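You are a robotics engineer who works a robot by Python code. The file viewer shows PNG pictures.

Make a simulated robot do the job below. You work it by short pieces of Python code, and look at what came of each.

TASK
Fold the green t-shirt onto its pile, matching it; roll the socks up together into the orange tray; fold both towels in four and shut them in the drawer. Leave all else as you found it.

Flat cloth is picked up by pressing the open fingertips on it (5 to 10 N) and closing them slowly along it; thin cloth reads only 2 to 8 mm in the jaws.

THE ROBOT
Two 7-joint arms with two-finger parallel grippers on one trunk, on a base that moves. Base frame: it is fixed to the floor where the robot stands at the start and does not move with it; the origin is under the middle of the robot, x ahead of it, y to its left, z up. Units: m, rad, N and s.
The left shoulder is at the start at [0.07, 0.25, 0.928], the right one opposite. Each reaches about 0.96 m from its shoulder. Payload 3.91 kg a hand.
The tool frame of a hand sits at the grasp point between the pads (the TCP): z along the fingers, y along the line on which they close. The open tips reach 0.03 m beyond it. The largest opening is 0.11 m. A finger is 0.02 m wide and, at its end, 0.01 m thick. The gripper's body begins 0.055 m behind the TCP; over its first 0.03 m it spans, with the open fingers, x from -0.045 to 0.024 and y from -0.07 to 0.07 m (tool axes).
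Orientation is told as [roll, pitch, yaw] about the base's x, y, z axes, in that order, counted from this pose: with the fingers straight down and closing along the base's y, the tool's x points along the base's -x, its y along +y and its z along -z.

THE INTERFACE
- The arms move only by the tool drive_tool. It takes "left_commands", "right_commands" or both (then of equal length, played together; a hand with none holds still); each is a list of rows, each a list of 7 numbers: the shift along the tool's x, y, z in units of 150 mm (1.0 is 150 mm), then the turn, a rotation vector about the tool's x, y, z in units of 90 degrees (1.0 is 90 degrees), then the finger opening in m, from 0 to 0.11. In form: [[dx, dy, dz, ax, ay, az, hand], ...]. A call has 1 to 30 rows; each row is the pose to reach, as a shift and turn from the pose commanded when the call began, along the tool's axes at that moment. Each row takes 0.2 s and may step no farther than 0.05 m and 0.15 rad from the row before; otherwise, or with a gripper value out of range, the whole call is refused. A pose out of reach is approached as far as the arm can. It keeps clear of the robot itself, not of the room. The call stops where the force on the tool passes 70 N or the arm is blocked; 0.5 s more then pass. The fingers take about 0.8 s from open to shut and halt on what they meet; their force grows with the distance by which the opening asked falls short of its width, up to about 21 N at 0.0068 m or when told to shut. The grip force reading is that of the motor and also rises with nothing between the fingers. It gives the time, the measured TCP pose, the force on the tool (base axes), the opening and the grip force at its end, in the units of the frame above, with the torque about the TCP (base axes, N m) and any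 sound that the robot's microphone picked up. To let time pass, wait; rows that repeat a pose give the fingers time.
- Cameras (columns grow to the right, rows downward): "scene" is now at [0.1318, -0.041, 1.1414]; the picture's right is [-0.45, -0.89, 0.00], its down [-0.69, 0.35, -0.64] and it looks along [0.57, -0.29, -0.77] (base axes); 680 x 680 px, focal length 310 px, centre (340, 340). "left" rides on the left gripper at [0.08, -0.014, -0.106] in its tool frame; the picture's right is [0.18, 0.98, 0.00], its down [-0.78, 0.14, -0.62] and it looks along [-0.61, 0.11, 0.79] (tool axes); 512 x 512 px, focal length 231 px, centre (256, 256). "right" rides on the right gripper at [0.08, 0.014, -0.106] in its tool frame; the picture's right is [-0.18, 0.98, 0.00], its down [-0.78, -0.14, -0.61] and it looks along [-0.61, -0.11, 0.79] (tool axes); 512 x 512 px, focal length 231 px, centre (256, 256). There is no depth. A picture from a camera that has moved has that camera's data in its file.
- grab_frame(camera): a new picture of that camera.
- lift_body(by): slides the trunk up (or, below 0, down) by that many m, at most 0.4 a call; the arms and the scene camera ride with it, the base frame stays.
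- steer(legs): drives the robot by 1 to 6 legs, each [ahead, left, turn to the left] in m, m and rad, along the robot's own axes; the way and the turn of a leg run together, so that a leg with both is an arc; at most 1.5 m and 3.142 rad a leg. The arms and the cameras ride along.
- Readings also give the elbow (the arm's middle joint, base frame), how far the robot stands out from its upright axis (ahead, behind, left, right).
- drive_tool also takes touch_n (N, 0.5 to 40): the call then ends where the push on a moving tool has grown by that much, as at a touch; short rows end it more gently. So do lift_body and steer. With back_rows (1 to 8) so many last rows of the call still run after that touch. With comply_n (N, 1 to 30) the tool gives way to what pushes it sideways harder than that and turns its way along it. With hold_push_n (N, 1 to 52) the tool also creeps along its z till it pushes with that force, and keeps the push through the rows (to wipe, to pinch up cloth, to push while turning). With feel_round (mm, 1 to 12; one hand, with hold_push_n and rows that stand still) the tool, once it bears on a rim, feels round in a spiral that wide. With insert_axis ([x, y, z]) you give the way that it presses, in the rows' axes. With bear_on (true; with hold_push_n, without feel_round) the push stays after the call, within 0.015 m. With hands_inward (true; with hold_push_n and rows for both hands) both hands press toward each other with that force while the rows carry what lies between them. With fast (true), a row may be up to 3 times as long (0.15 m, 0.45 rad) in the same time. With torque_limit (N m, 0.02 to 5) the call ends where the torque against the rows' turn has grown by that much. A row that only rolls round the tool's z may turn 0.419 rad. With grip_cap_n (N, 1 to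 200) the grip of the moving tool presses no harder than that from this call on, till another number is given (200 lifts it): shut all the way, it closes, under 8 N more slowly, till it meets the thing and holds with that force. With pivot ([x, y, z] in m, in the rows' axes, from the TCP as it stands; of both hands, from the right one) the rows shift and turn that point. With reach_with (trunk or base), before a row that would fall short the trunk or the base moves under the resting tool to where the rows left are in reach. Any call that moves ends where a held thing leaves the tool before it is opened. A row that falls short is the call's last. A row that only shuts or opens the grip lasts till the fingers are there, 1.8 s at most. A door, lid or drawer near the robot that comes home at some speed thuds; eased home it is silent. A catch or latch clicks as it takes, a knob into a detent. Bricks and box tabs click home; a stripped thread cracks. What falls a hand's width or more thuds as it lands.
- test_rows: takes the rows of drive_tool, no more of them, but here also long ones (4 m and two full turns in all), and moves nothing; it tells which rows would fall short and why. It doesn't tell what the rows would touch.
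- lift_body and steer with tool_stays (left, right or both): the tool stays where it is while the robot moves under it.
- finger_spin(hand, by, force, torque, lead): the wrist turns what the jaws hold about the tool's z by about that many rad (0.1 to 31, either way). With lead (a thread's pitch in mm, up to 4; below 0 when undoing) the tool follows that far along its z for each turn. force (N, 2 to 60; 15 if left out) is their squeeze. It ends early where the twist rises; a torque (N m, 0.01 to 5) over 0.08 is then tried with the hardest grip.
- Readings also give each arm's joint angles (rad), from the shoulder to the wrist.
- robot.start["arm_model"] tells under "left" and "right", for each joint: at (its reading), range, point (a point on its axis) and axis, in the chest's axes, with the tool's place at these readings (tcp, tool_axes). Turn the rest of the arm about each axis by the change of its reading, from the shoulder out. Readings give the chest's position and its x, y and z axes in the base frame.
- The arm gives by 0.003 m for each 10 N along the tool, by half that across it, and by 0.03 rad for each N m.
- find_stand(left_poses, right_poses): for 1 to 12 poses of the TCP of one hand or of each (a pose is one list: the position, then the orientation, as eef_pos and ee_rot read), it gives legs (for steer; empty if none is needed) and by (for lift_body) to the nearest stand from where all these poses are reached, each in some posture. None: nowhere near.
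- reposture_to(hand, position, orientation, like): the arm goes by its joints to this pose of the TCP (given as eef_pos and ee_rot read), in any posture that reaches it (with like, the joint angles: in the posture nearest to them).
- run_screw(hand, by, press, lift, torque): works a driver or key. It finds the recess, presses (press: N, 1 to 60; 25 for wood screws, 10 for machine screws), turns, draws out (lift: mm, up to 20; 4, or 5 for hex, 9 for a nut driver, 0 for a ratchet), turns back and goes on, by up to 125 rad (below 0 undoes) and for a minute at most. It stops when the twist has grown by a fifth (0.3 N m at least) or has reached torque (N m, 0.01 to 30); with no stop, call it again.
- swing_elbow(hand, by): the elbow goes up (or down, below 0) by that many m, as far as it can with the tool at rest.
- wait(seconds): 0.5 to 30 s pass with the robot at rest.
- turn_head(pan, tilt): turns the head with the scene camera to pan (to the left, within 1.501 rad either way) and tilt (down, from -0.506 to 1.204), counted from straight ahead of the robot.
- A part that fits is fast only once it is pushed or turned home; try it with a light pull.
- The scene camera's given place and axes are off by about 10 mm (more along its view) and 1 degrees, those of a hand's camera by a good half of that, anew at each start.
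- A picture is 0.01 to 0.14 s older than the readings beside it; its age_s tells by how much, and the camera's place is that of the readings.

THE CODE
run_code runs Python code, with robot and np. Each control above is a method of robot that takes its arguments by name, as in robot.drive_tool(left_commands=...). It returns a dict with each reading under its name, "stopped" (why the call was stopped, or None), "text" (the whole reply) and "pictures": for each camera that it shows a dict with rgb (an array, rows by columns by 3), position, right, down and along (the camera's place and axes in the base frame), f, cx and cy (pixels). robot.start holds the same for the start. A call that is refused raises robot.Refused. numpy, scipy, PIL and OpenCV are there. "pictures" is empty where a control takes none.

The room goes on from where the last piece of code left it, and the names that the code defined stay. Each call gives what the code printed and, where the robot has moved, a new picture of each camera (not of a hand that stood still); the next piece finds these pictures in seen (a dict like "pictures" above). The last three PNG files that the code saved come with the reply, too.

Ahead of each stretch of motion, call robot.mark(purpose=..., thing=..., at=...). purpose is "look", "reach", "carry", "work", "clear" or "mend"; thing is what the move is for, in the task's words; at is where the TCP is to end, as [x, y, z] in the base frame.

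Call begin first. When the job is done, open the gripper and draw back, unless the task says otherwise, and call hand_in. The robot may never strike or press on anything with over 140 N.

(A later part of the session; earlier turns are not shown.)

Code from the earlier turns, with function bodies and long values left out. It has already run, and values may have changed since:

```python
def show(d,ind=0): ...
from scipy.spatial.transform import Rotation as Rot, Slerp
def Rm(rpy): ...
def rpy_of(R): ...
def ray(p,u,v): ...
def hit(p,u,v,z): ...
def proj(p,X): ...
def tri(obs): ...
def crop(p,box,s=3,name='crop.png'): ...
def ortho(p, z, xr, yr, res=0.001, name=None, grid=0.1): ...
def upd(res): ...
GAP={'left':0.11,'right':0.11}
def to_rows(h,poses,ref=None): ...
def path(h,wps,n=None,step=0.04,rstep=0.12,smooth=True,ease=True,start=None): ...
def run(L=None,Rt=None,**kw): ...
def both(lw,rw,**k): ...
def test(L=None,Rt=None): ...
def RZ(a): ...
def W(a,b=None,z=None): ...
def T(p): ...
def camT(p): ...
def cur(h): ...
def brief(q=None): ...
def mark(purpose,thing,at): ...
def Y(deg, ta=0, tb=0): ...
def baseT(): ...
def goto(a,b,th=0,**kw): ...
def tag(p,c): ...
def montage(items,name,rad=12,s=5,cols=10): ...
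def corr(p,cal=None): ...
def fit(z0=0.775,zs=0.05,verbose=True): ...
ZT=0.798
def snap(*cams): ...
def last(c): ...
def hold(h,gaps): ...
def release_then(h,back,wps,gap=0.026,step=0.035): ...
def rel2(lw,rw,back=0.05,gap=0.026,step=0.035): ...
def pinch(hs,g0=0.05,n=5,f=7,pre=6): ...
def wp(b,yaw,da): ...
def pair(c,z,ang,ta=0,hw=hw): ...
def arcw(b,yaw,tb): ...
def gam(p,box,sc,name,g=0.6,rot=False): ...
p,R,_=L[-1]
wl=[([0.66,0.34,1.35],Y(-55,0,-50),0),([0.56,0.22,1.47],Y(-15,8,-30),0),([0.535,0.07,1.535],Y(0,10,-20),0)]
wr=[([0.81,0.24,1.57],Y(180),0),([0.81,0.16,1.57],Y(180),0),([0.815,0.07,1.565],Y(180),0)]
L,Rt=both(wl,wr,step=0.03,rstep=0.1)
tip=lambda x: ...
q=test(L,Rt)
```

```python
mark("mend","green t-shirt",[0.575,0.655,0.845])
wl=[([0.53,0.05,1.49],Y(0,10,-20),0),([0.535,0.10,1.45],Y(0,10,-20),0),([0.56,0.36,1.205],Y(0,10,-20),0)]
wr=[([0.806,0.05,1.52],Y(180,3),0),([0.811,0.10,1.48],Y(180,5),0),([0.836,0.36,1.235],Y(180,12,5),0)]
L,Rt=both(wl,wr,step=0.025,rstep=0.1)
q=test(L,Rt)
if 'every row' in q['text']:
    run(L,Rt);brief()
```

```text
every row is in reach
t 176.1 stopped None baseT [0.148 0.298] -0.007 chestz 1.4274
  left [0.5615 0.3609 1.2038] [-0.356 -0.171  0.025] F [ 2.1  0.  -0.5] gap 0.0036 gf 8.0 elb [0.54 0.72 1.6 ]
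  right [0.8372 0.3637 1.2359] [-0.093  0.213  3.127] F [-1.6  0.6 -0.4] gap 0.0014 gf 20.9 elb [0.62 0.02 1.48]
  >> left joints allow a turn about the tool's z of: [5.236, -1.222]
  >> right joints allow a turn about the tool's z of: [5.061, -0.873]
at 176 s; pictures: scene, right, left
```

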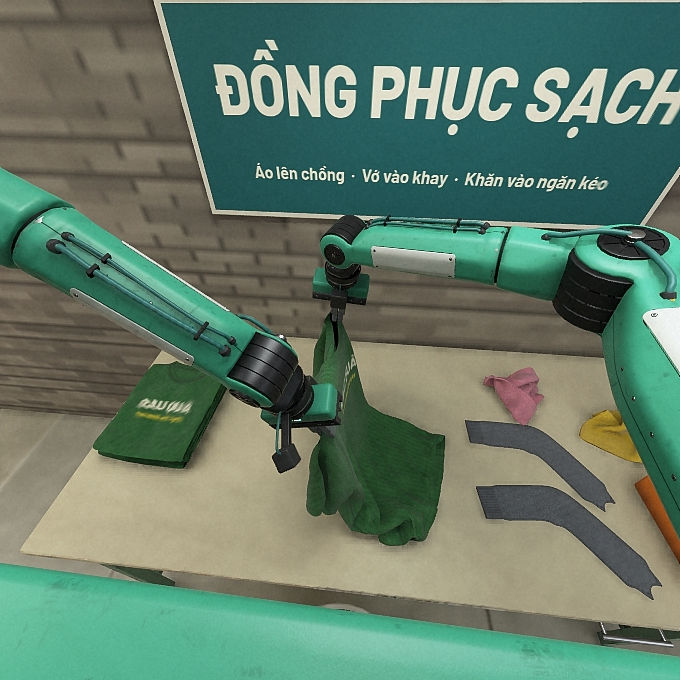

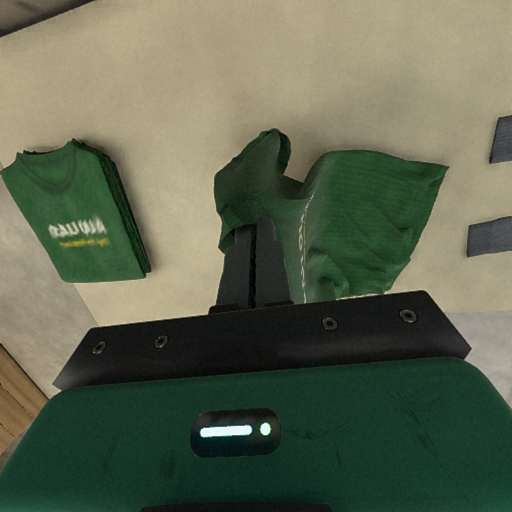

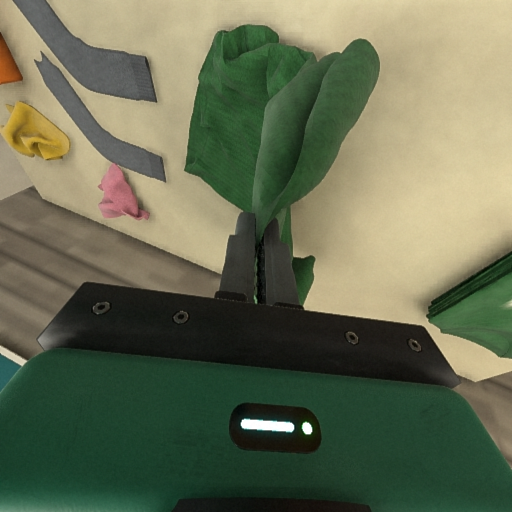

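```python
s=last('scene');l=last('left');rr=last('right')
gam(s,(295,390,465,560),6,'a.png',0.55);gam(l,(175,10,395,220),5,'b.png',0.55,True);gam(rr,(200,115,460,310),4,'c.png',0.55)
print(hit(rr,448,166,ZT+.004),hit(s,445,435,ZT+.004),hit(s,425,542,ZT+.004),hit(s,385,544,ZT+.004))
```

```text
[0.79161008 0.02825424 0.802     ] [0.80539115 0.0260817  0.802     ] [0.51101393 0.11634898 0.802     ] [0.49727816 0.21286607 0.802     ]
at 176 s; pictures: a.png, b.png, c.png
```

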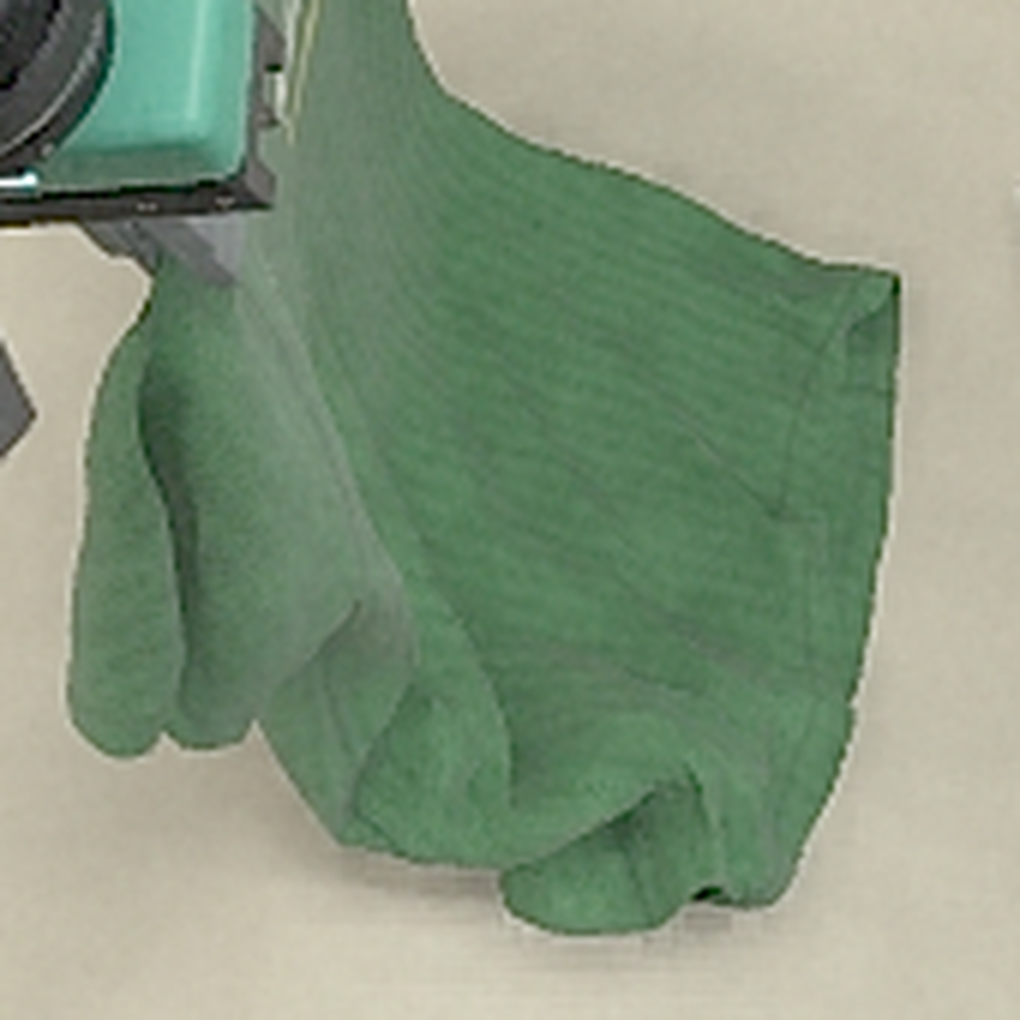

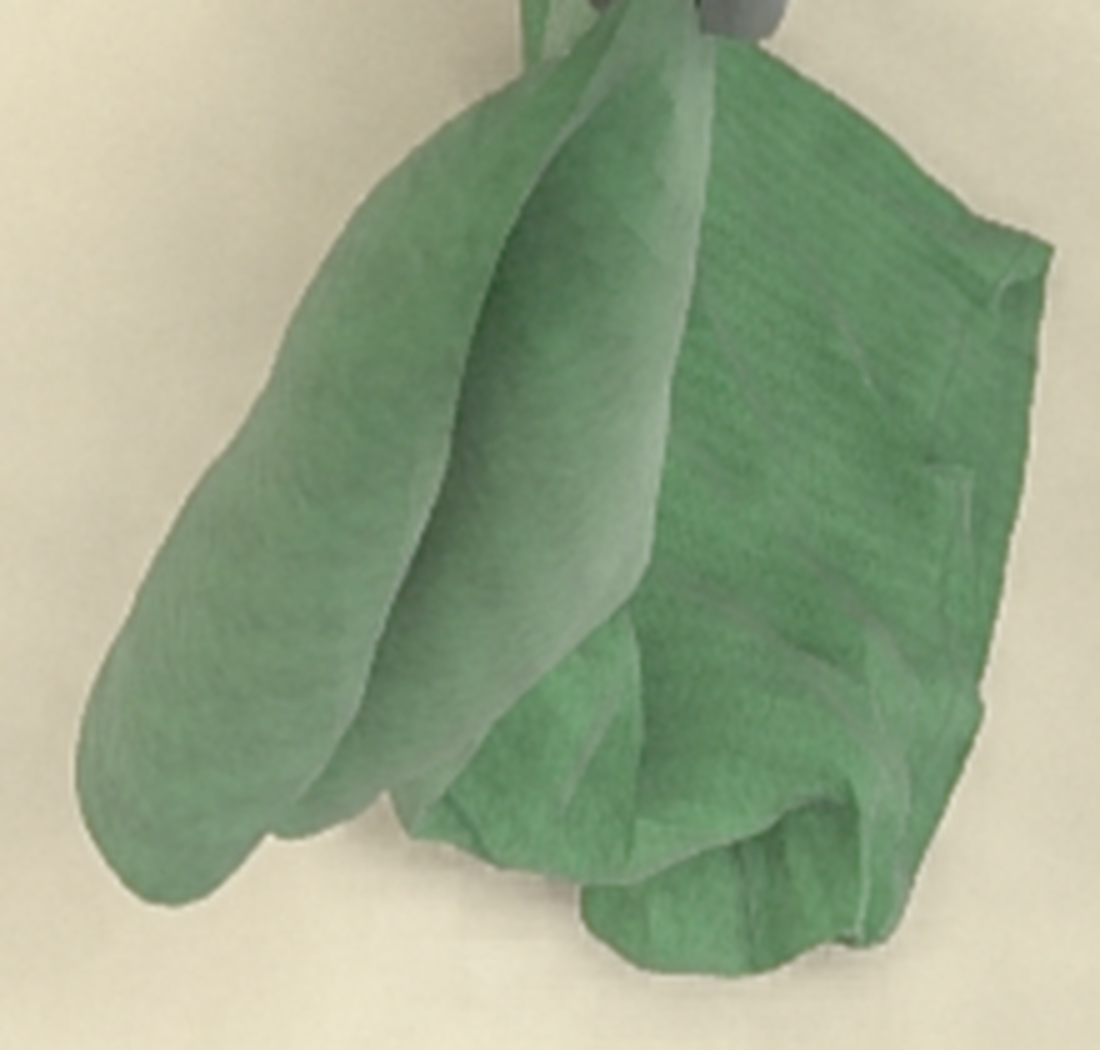

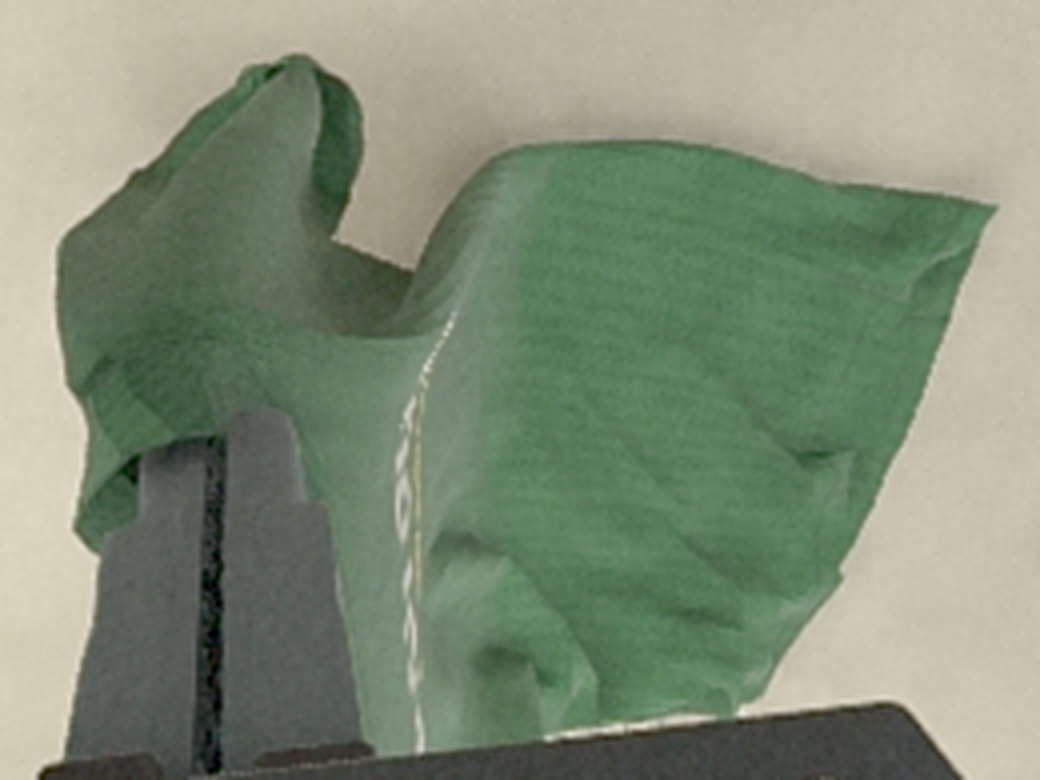

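```python
mark("mend","green t-shirt",[0.72,0.12,1.05])
p,R,_=cur('right');pl,Rl,_=cur('left')
Rt=[(p,R,0.02),(p,R,0.035),(p+[0,0,0.015],R,0.04)];L=[(pl,Rl,0)]*3
st=(p+[0,0,0.015],R,0.04)
wr=[(p+[0,-0.06,0.06],Y(170,10,5),0.05),([0.80,0.05,1.22],Y(120,0,35),0.07),([0.72,0.08,1.06],Y(90,0,65),0.08)]
wl=[([0.58,0.42,1.32],Y(10,5,-10),0),([0.66,0.44,1.52],Y(55,0,0),0),([0.72,0.44,1.63],Y(90,0,0),0)]
n=max(len(path('left',wl,step=0.03,rstep=0.1)),len(path('right',wr,start=st,step=0.035)))
L+=path('left',wl,n=n);Rt+=path('right',wr,start=st,n=n)
print(len(L));q=test(L,Rt)
if 'every row' in q['text']:
    run(L,Rt);brief()
```

```text
23
every row is in reach
t 183.1 stopped None baseT [0.148 0.298] -0.007 chestz 1.427
  left [0.7188 0.4385 1.6313] [-0.     0.002  1.57 ] F [ 0.7 -0.2 -1.3] gap 0.0032 gf 8.4 elb [0.44 0.67 1.74]
  right [0.7219 0.0799 1.0612] [ 0.    -1.135  1.575] F [0.1 2.3 0.5] gap 0.0796 gf 0.0 elb [ 0.43 -0.27  1.29]
  >> left joints allow a turn about the tool's z of: [5.411, -0.873]
  >> right joints allow a turn about the tool's z of: [4.887, -1.396]
at 183 s; pictures: scene, right, left
```

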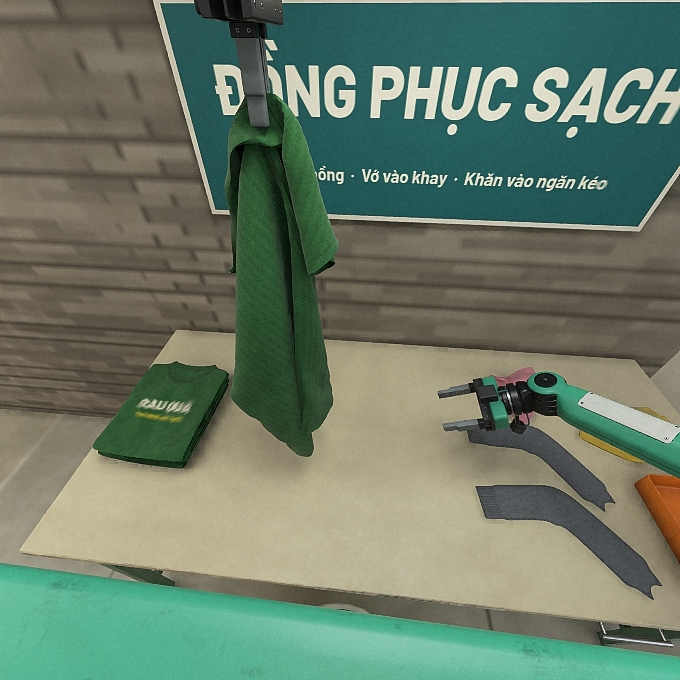

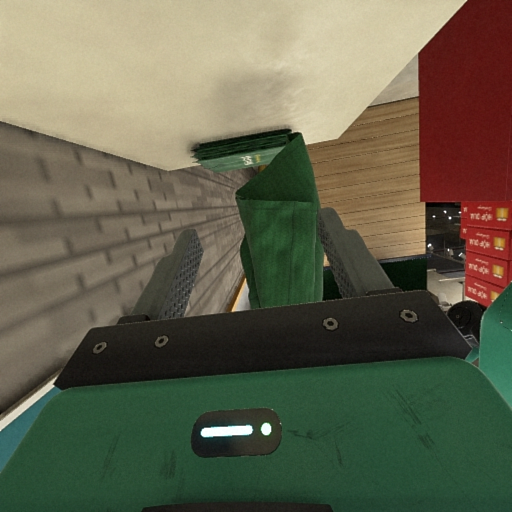

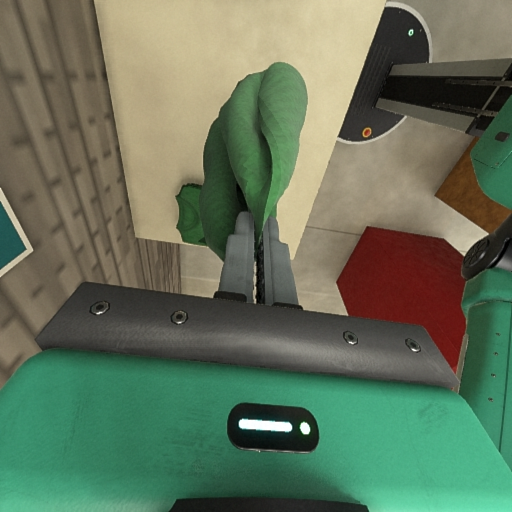

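```python
s,l,rr=snap('scene','left','right')
gam(s,(215,230,355,470),5,'a.png',0.5);gam(rr,(220,120,340,320),6,'b.png',0.5,True)
```

```text
at 187 s; pictures: a.png, b.png
```

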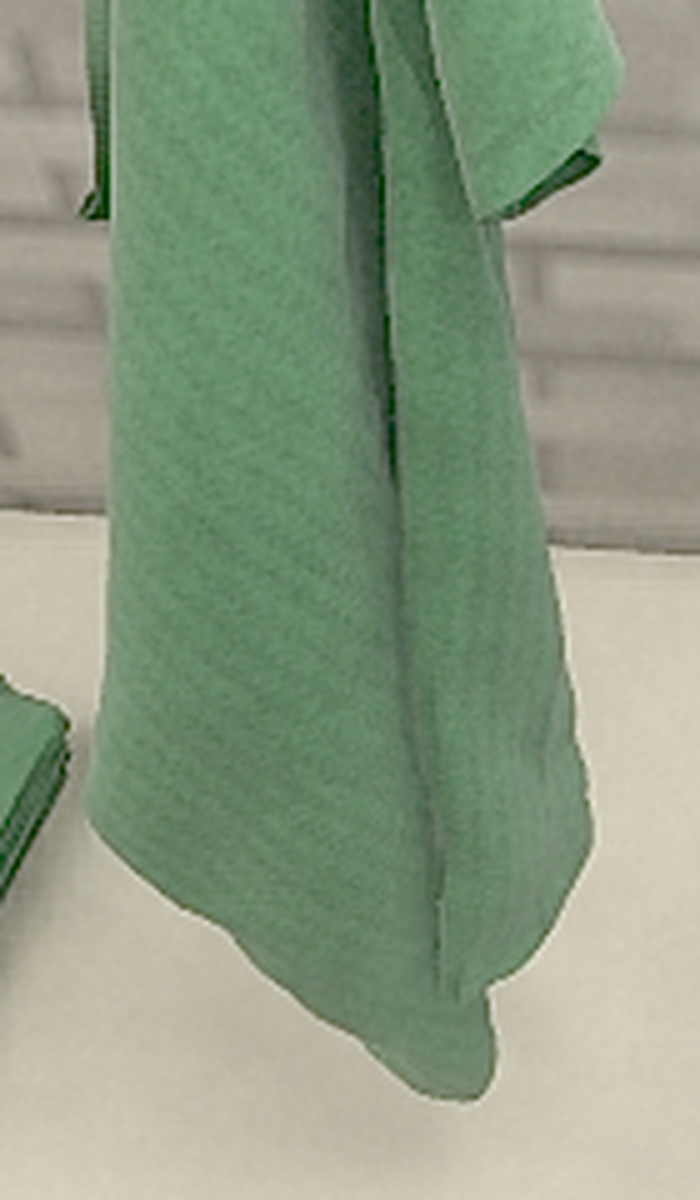

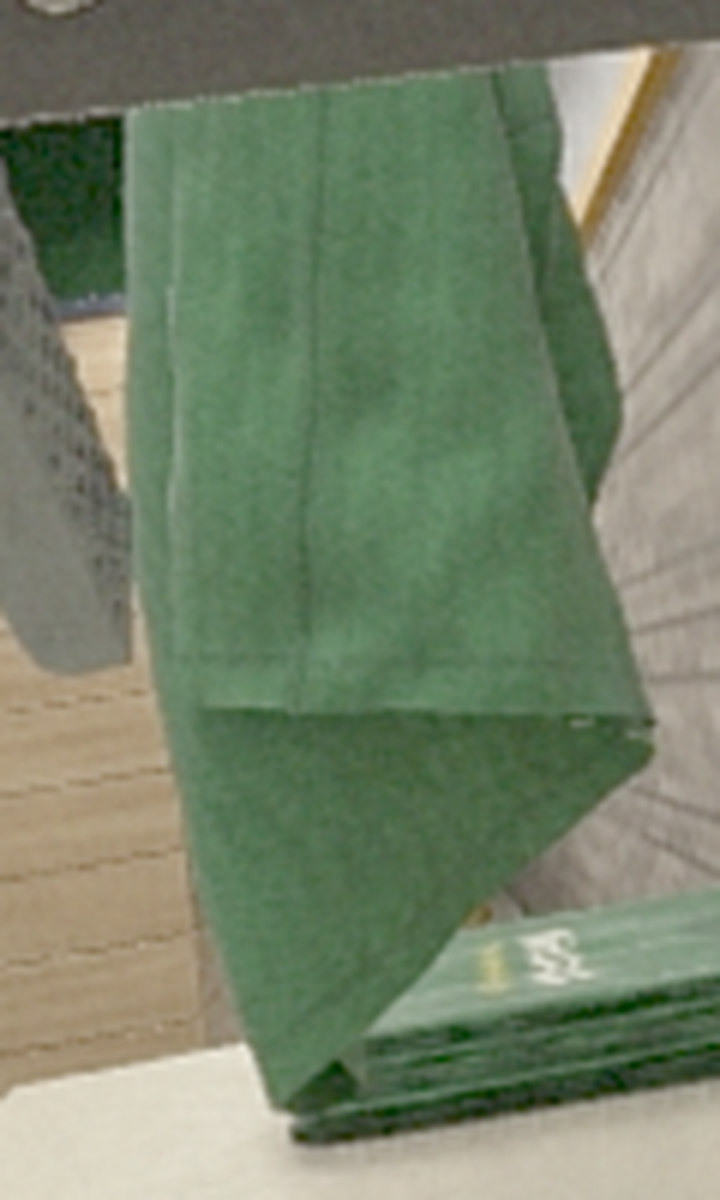

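```python
print('near',tri([(rr,311,202.5),(s,305,430)]));print('far',tri([(rr,230.8,199.7),(s,333.5,399)]));print('low',tri([(rr,292.5,134.5),(s,308,450)]))
for uv in[(311,202.5),(290.3,201.3),(260,200.5),(230.8,199.7)]:
    o,d=ray(rr,*uv)
    print(uv,[( (o+d*(b-o[1])/d[1]).round(3).tolist(), proj(s,o+d*(b-o[1])/d[1]).round(0).tolist()) for b in(0.35,0.38,0.41)])
```

```text
near (array([0.64032786, 0.41542424, 1.04318928]), [array([-0.7,  0.6]), array([-0. ,  0.8])])
far (array([0.77288561, 0.36378048, 1.00693598]), [array([ 4.9, -4.9]), array([ 1. , -4.5])])
low (array([0.65816811, 0.42034768, 0.91572242]), [array([-0.1,  0.2]), array([0. , 0.2])])
(311, 202.5) [([0.649, 0.35, 1.041], [334.0, 431.0]), ([0.644, 0.38, 1.041], [321.0, 431.0]), ([0.64, 0.41, 1.042], [307.0, 432.0])]
(290.3, 201.3) [([0.682, 0.35, 1.033], [336.0, 420.0]), ([0.68, 0.38, 1.033], [323.0, 419.0]), ([0.678, 0.41, 1.034], [310.0, 419.0])]
(260, 200.5) [([0.732, 0.35, 1.024], [338.0, 404.0]), ([0.733, 0.38, 1.023], [326.0, 403.0]), ([0.735, 0.41, 1.023], [314.0, 401.0])]
(230.8, 199.7) [([0.781, 0.35, 1.014], [340.0, 391.0]), ([0.786, 0.38, 1.013], [329.0, 389.0]), ([0.791, 0.41, 1.012], [318.0, 386.0])]
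at 187 s; pictures: none, as the robot has not moved
```

```python
def Yd(head,lean):
    # fingers lean by `lean` deg toward heading `head`; camera on the underside/back
    return RZ(np.radians(head))@Y(0,lean)
mark("mend","green t-shirt",[0.73,0.37,1.07])
wl=[([0.79,0.44,1.63],Y(134,0,0),0)]
wr=[([0.62,0.18,1.09],Yd(55,65),0.06),([0.61,0.32,1.10],Yd(20,65),0.05)]
L,Rt=both(wl,wr,step=0.03,rstep=0.08)
print(len(L));q=test(L,Rt)
if 'every row' in q['text']:
    run(L,Rt);brief()
```

```text
17
every row is in reach
t 191.8 stopped None baseT [0.148 0.298] -0.007 chestz 1.427
  left [0.7894 0.4434 1.6298] [-0.005  0.003  2.343] F [ 1.  -0.  -1.3] gap 0.0032 gf 8.2 elb [0.47 0.62 1.73]
  right [0.61   0.3215 1.1001] [ 0.    -1.129  0.345] F [-0.9  1.1  0.8] gap 0.0504 gf 0.2 elb [ 0.52 -0.1   1.21]
  >> left joints allow a turn about the tool's z of: [6.109, -0.175]
  >> right joints allow a turn about the tool's z of: [4.189, -1.396]
at 192 s; pictures: scene, right, left
```

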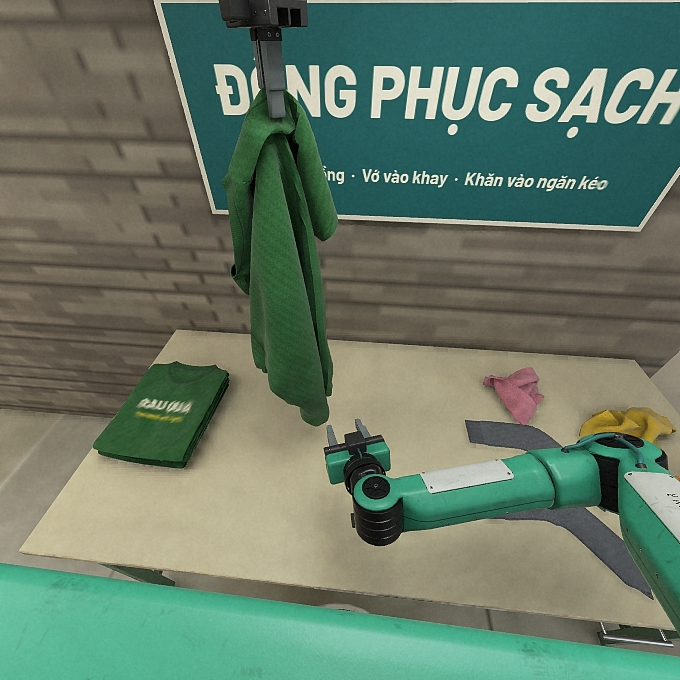

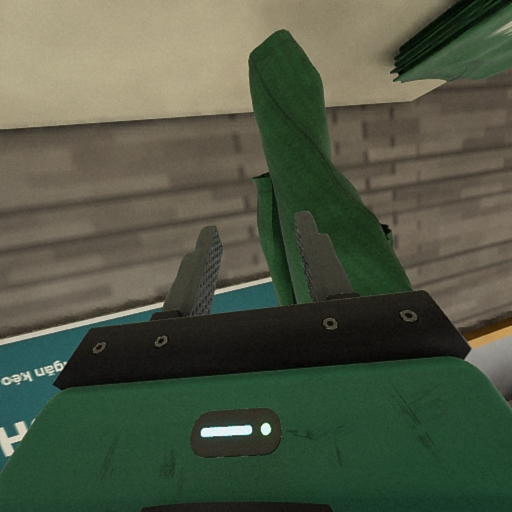

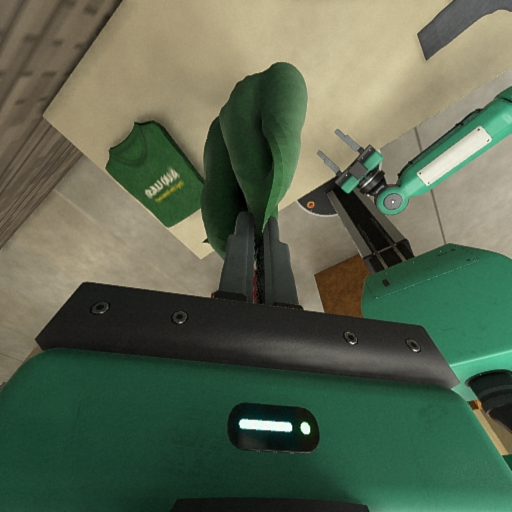

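```python
s,l,rr=snap('scene','left','right')
gam(s,(270,260,350,435),7,'a.png',0.5);gam(rr,(235,20,345,310),4,'b.png',0.5,True);gam(rr,(240,150,310,260),10,'c.png',0.45,True)
```

```text
at 193 s; pictures: a.png, b.png, c.png
```

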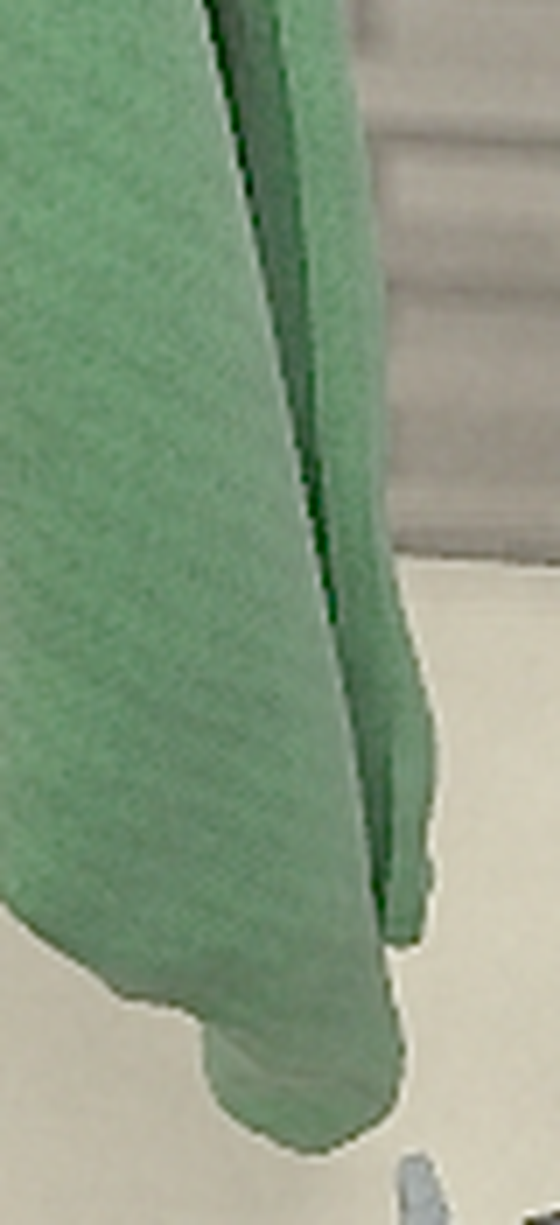

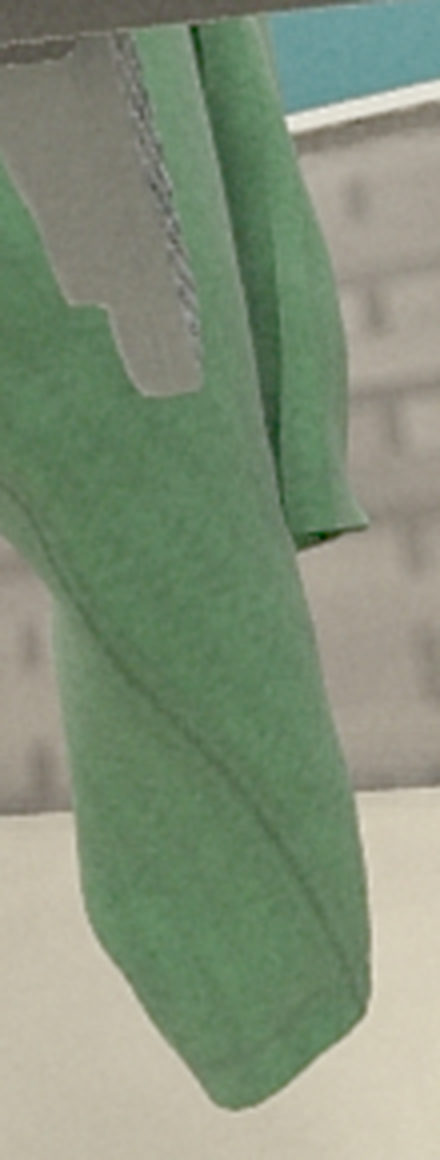

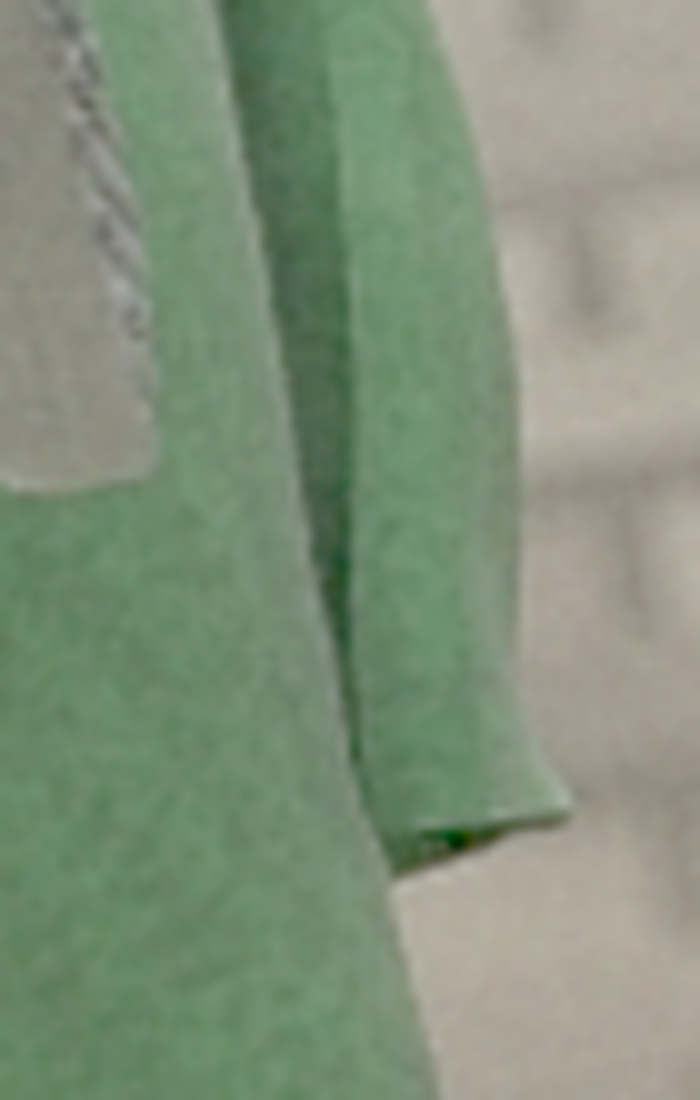

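```python
E,e=tri([(rr,272,176.5),(s,325.4,394.5)]);print(E,e)
print(tri([(rr,253,179),(s,331.5,384)]),tri([(rr,286,30),(s,315,425)]))
h=np.radians(25);dv=np.array([np.cos(h),np.sin(h),0]);lf=np.array([-np.sin(h),np.cos(h),0])
G=E+[0,0,0.045]-lf*0.012
print(G)
Rt=path('right',[(G-dv*0.075+[0,0,0.02],Yd(25,72),0.04)],step=0.025)
q=test(None,Rt)
if 'every row' in q['text']:
    run(None,Rt);brief()
    s,rr=snap('scene','right')
    gam(rr,(190,60,340,310),4,'a.png',0.45,True);gam(s,(290,330,380,450),8,'b.png',0.5)
```

```text
[0.74679547 0.38440936 1.03916148] [array([-0.1,  0. ]), array([-0.,  0.])]
(array([0.78512205, 0.37296205, 1.03447984]), [array([ 0.5, -0.1]), array([ 0.2, -0. ])]) (array([0.74045927, 0.41788937, 0.89987683]), [array([-1.2,  0.8]), array([-0.4,  0.3])])
[0.75186689 0.37353367 1.08416148]
every row is in reach
t 194.8 stopped None baseT [0.148 0.298] -0.007 chestz 1.427
  left [0.7896 0.4435 1.6295] [-0.005  0.003  2.343] F [ 0.8 -0.1 -1.4] gap 0.0032 gf 7.4 elb [0.47 0.62 1.73]
  right [0.6834 0.3409 1.1039] [-0.009 -1.258  0.444] F [-1.   0.7  0.6] gap 0.0403 gf 0.1 elb [ 0.53 -0.1   1.23]
  >> right joints allow a turn about the tool's z of: [5.76, -1.745]
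at 195 s; pictures: scene, right, a.png, b.png
```

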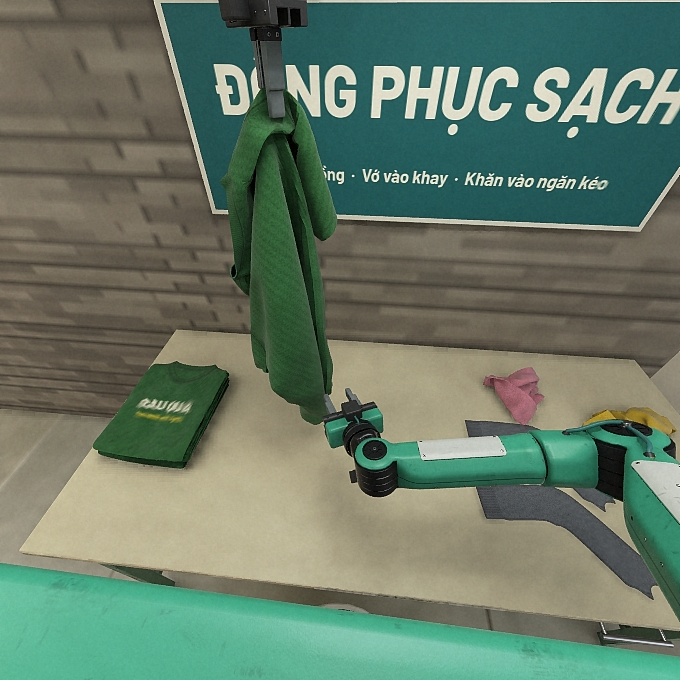

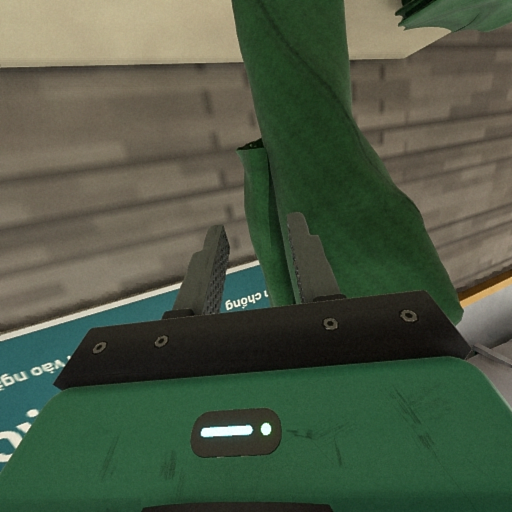

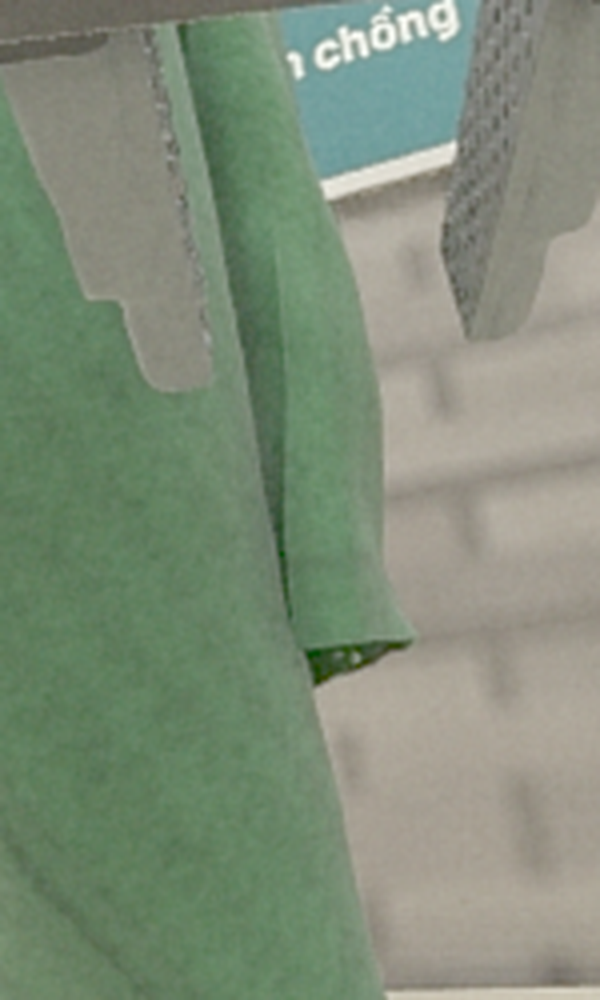

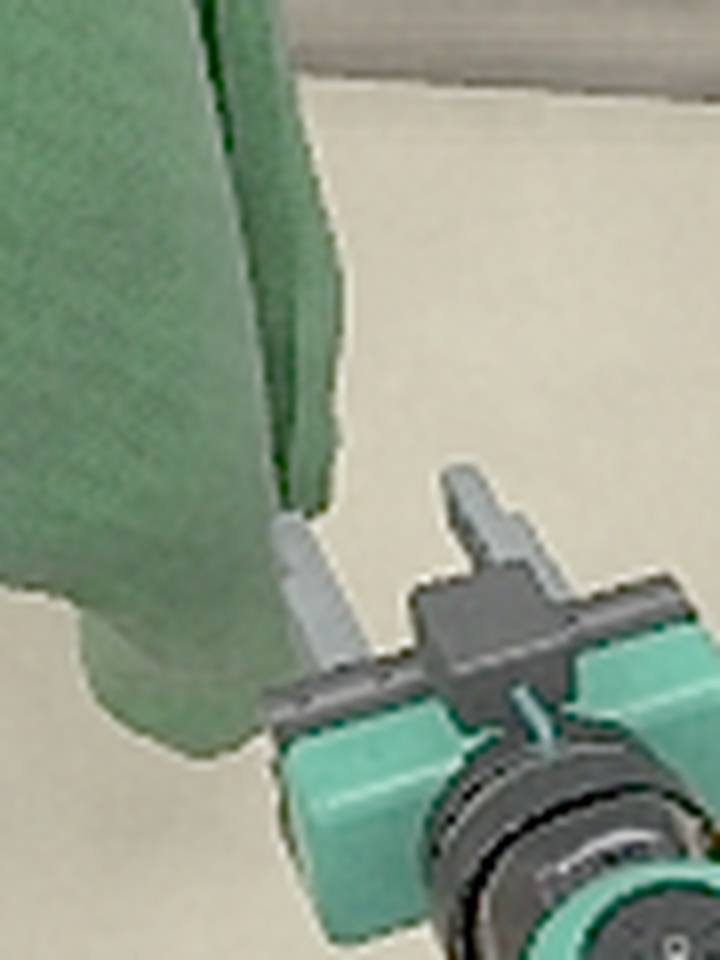

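```python
G2=G-lf*0.002+[0,0,-0.002]
Rt=path('right',[(G2,Yd(25,72),0.04)],step=0.012)
p,R,_=Rt[-1];Rt+=[(p,R,0.04),(p,R,0.02),(p,R,0)]
run(None,Rt);brief()
Rt=path('right',[(G2+[0.0,-0.07,0.005],Yd(45,72),0),(G2+[0.02,-0.14,0.03],Yd(65,70),0)],step=0.025)
run(None,Rt);brief()
```

```text
t 202.3 stopped None baseT [0.148 0.298] -0.007 chestz 1.4275
  left [0.7896 0.4436 1.6294] [-0.005  0.003  2.343] F [ 1.  -0.1 -1.4] gap 0.0032 gf 7.7 elb [0.47 0.62 1.73]
  right [0.7527 0.3726 1.082 ] [ 0.019 -1.258  0.417] F [-1.   1.5  0.8] gap 0.0025 gf 9.5 elb [ 0.55 -0.06  1.23]
  >> right joints allow a turn about the tool's z of: [5.76, -1.745]
t 204.7 stopped None baseT [0.148 0.298] -0.007 chestz 1.4269
  left [0.7895 0.4421 1.6296] [-5.000e-03  2.000e-03  2.343e+00] F [ 0.5  0.2 -1.5] gap 0.0032 gf 7.5 elb [0.47 0.62 1.73]
  right [0.7734 0.231  1.1126] [-0.012 -1.222  1.15 ] F [-0.5  2.3  0.3] gap 0.0022 gf 8.9 elb [ 0.49 -0.22  1.3 ]
  >> right joints allow a turn about the tool's z of: [4.538, -2.269]
at 205 s; pictures: scene, right
```

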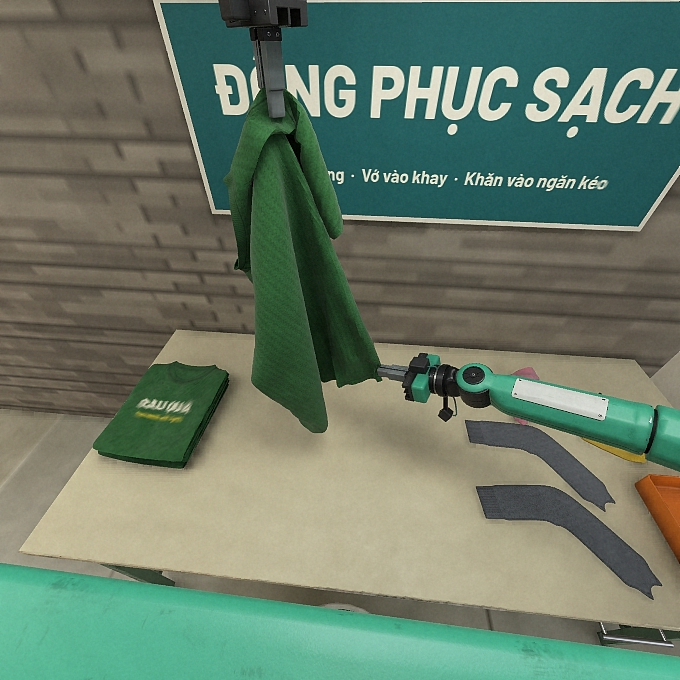

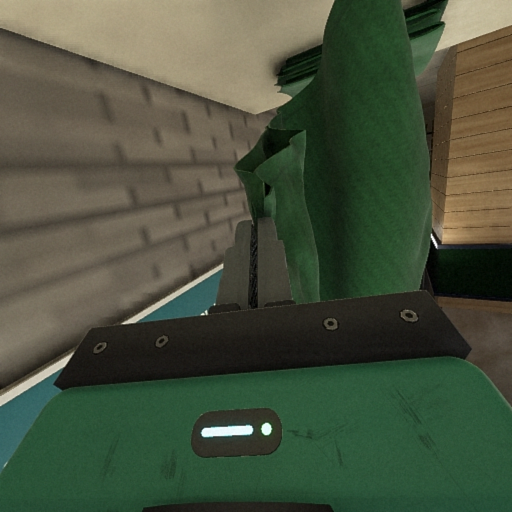

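```python
mark("mend","green t-shirt",[0.92,0.06,1.47])
wl=[([0.82,0.52,1.59],Y(115,0,-10),0),([0.87,0.59,1.53],Y(98,5,-25),0),([0.92,0.625,1.47],Y(90,15,-35),0)]
wr=[([0.81,0.15,1.17],Y(85,0,58),0),([0.87,0.07,1.32],Y(90,5,38),0),([0.92,0.045,1.47],Y(90,15,15),0)]
def sync(wl,wr,n):
    # sample both hands with the same waypoint timing
    out=[]
    for h,w in(('left',wl),('right',wr)):
        p0,R,_=cur(h);P=np.array([p0]+[x[0] for x in w],float);Rs=[R]+[x[1] for x in w];Gs=[GAP[h]]+[x[2] for x in w];out.append((P,Rs,Gs))
    c=[max(max(np.linalg.norm(P[i+1]-P[i])/0.03,Rot.from_matrix(Rs[i].T@Rs[i+1]).magnitude()/0.1) for P,Rs,_ in out) for i in range(len(wl))]
    s_=np.r_[0,np.cumsum(c)];v=np.ones(n);v[0]=.6;v[-1]=.5;t=np.clip(np.cumsum(v)/v.sum()*s_[-1],0,s_[-1]);res=[]
    for P,Rs,Gs in out:
        f=lambda t:np.stack([np.interp(t,s_,P[:,k]) for k in range(3)],-1)
        w=np.minimum(np.minimum(t,s_[-1]-t),1.0);Q=(f(t-w)+2*f(t)+f(t+w))/4;sl=Slerp(s_,Rot.from_matrix(np.array(Rs)))
        res.append([(Q[i],sl(t[i]).as_matrix(),float(np.interp(t[i],s_,Gs))) for i in range(n)])
    return res
L,Rt=sync(wl,wr,18)
print([round(float(np.linalg.norm(tip(a)-tip(b))),3) for a,b in zip(L,Rt)])
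q=test(L,Rt)
if 'every row' in q['text'] and max(np.linalg.norm(tip(a)-tip(b)) for a,b in zip(L,Rt))<0.565:
    run(L,Rt);brief()
```

```text
[0.532, 0.528, 0.527, 0.529, 0.53, 0.527, 0.523, 0.52, 0.52, 0.523, 0.528, 0.532, 0.534, 0.535, 0.539, 0.545, 0.554, 0.559]
every row is in reach
t 209.5 stopped None baseT [0.148 0.298] -0.007 chestz 1.4268
  left [0.9202 0.6267 1.4691] [-0.297  0.604  1.481] F [ 0.5 -2.  -0.6] gap 0.0032 gf 8.0 elb [0.51 0.79 1.56]
  right [0.9211 0.0487 1.4708] [-0.263 -0.258  1.608] F [ 0.   2.4 -0.3] gap 0.0022 gf 8.9 elb [ 0.53 -0.15  1.58]
  >> left joints allow a turn about the tool's z of: [4.887, -1.396]
  >> right joints allow a turn about the tool's z of: [4.363, -1.92]
at 210 s; pictures: scene, right, left
```

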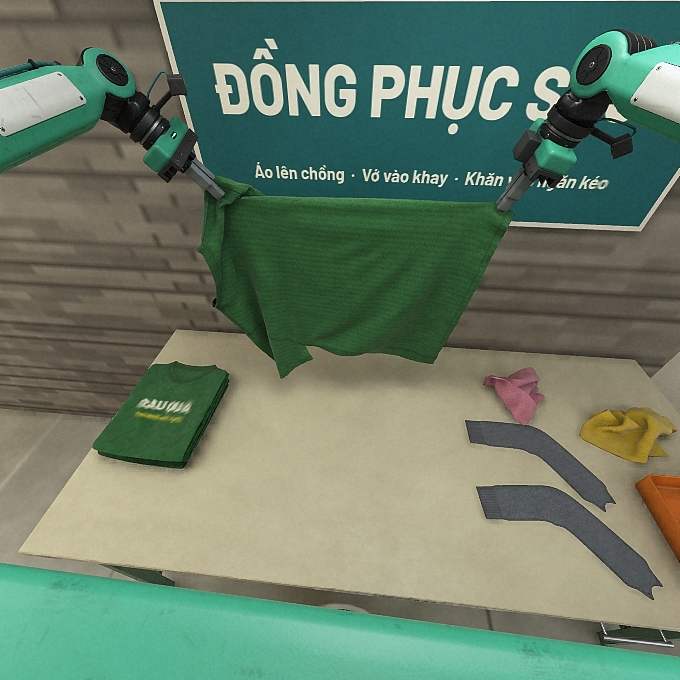

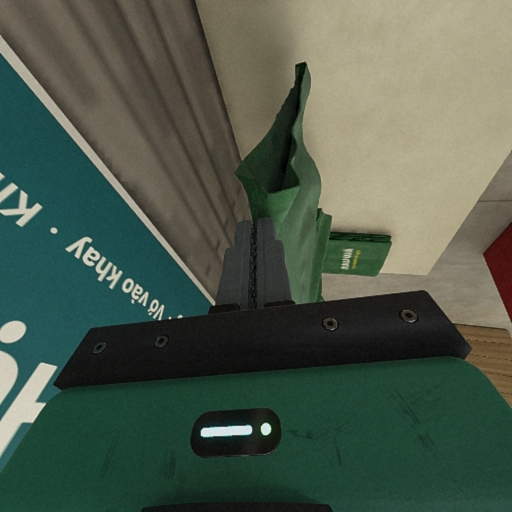

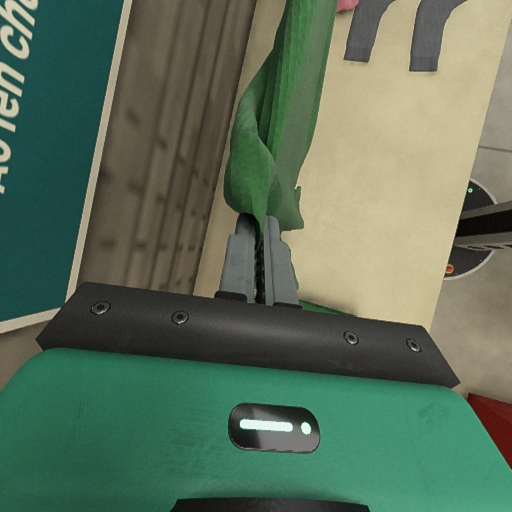

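```python
s=last('scene');rr=last('right')
print(tri([(s,282,378),(rr,331,215)]),tri([(s,433,363),(rr,302,63)]))
mark("work","green t-shirt",[0.86,0.625,0.845])
wl=[([0.48,0.625,1.47],Y(90,-15,-35),0),([0.44,0.625,1.43],Y(90,-20,-35),0),([0.47,0.625,1.385],Y(90,-20,-35),0),([0.73,0.625,1.135],Y(90,-15,-30),0)]
wr=[([0.48,0.05,1.495],Y(90,-15,15),0),([0.44,0.05,1.455],Y(90,-20,15),0),([0.47,0.05,1.41],Y(90,-20,15),0),([0.735,0.05,1.155],Y(90,-15,15),0)]
L,Rt=sync(wl,wr,30)
print(max(np.linalg.norm(tip(a)-tip(b)) for a,b in zip(L,Rt)))
q=test(L,Rt)
```

```text
(array([0.87197626, 0.53687563, 0.93142049]), [array([0.2, 0.4]), array([-0.2,  0.3])]) (array([0.9433612 , 0.08568185, 0.9764412 ]), [array([-0.8, -0.6]), array([ 0.8, -1.7])])
0.5571924456219232
every row is in reach
at 210 s; pictures: scene
```

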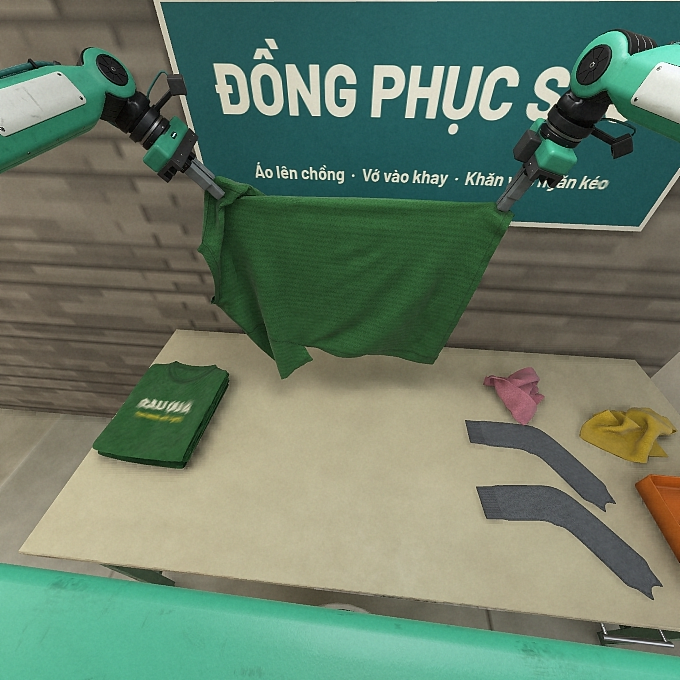

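```python
l=last('left')
gam(s,(190,165,350,390),5,'a.png',0.5);gam(rr,(225,50,345,310),4,'b.png',0.5);gam(l,(210,0,345,250),4,'c.png',0.5)
```

```text
at 210 s; pictures: a.png, b.png, c.png
```

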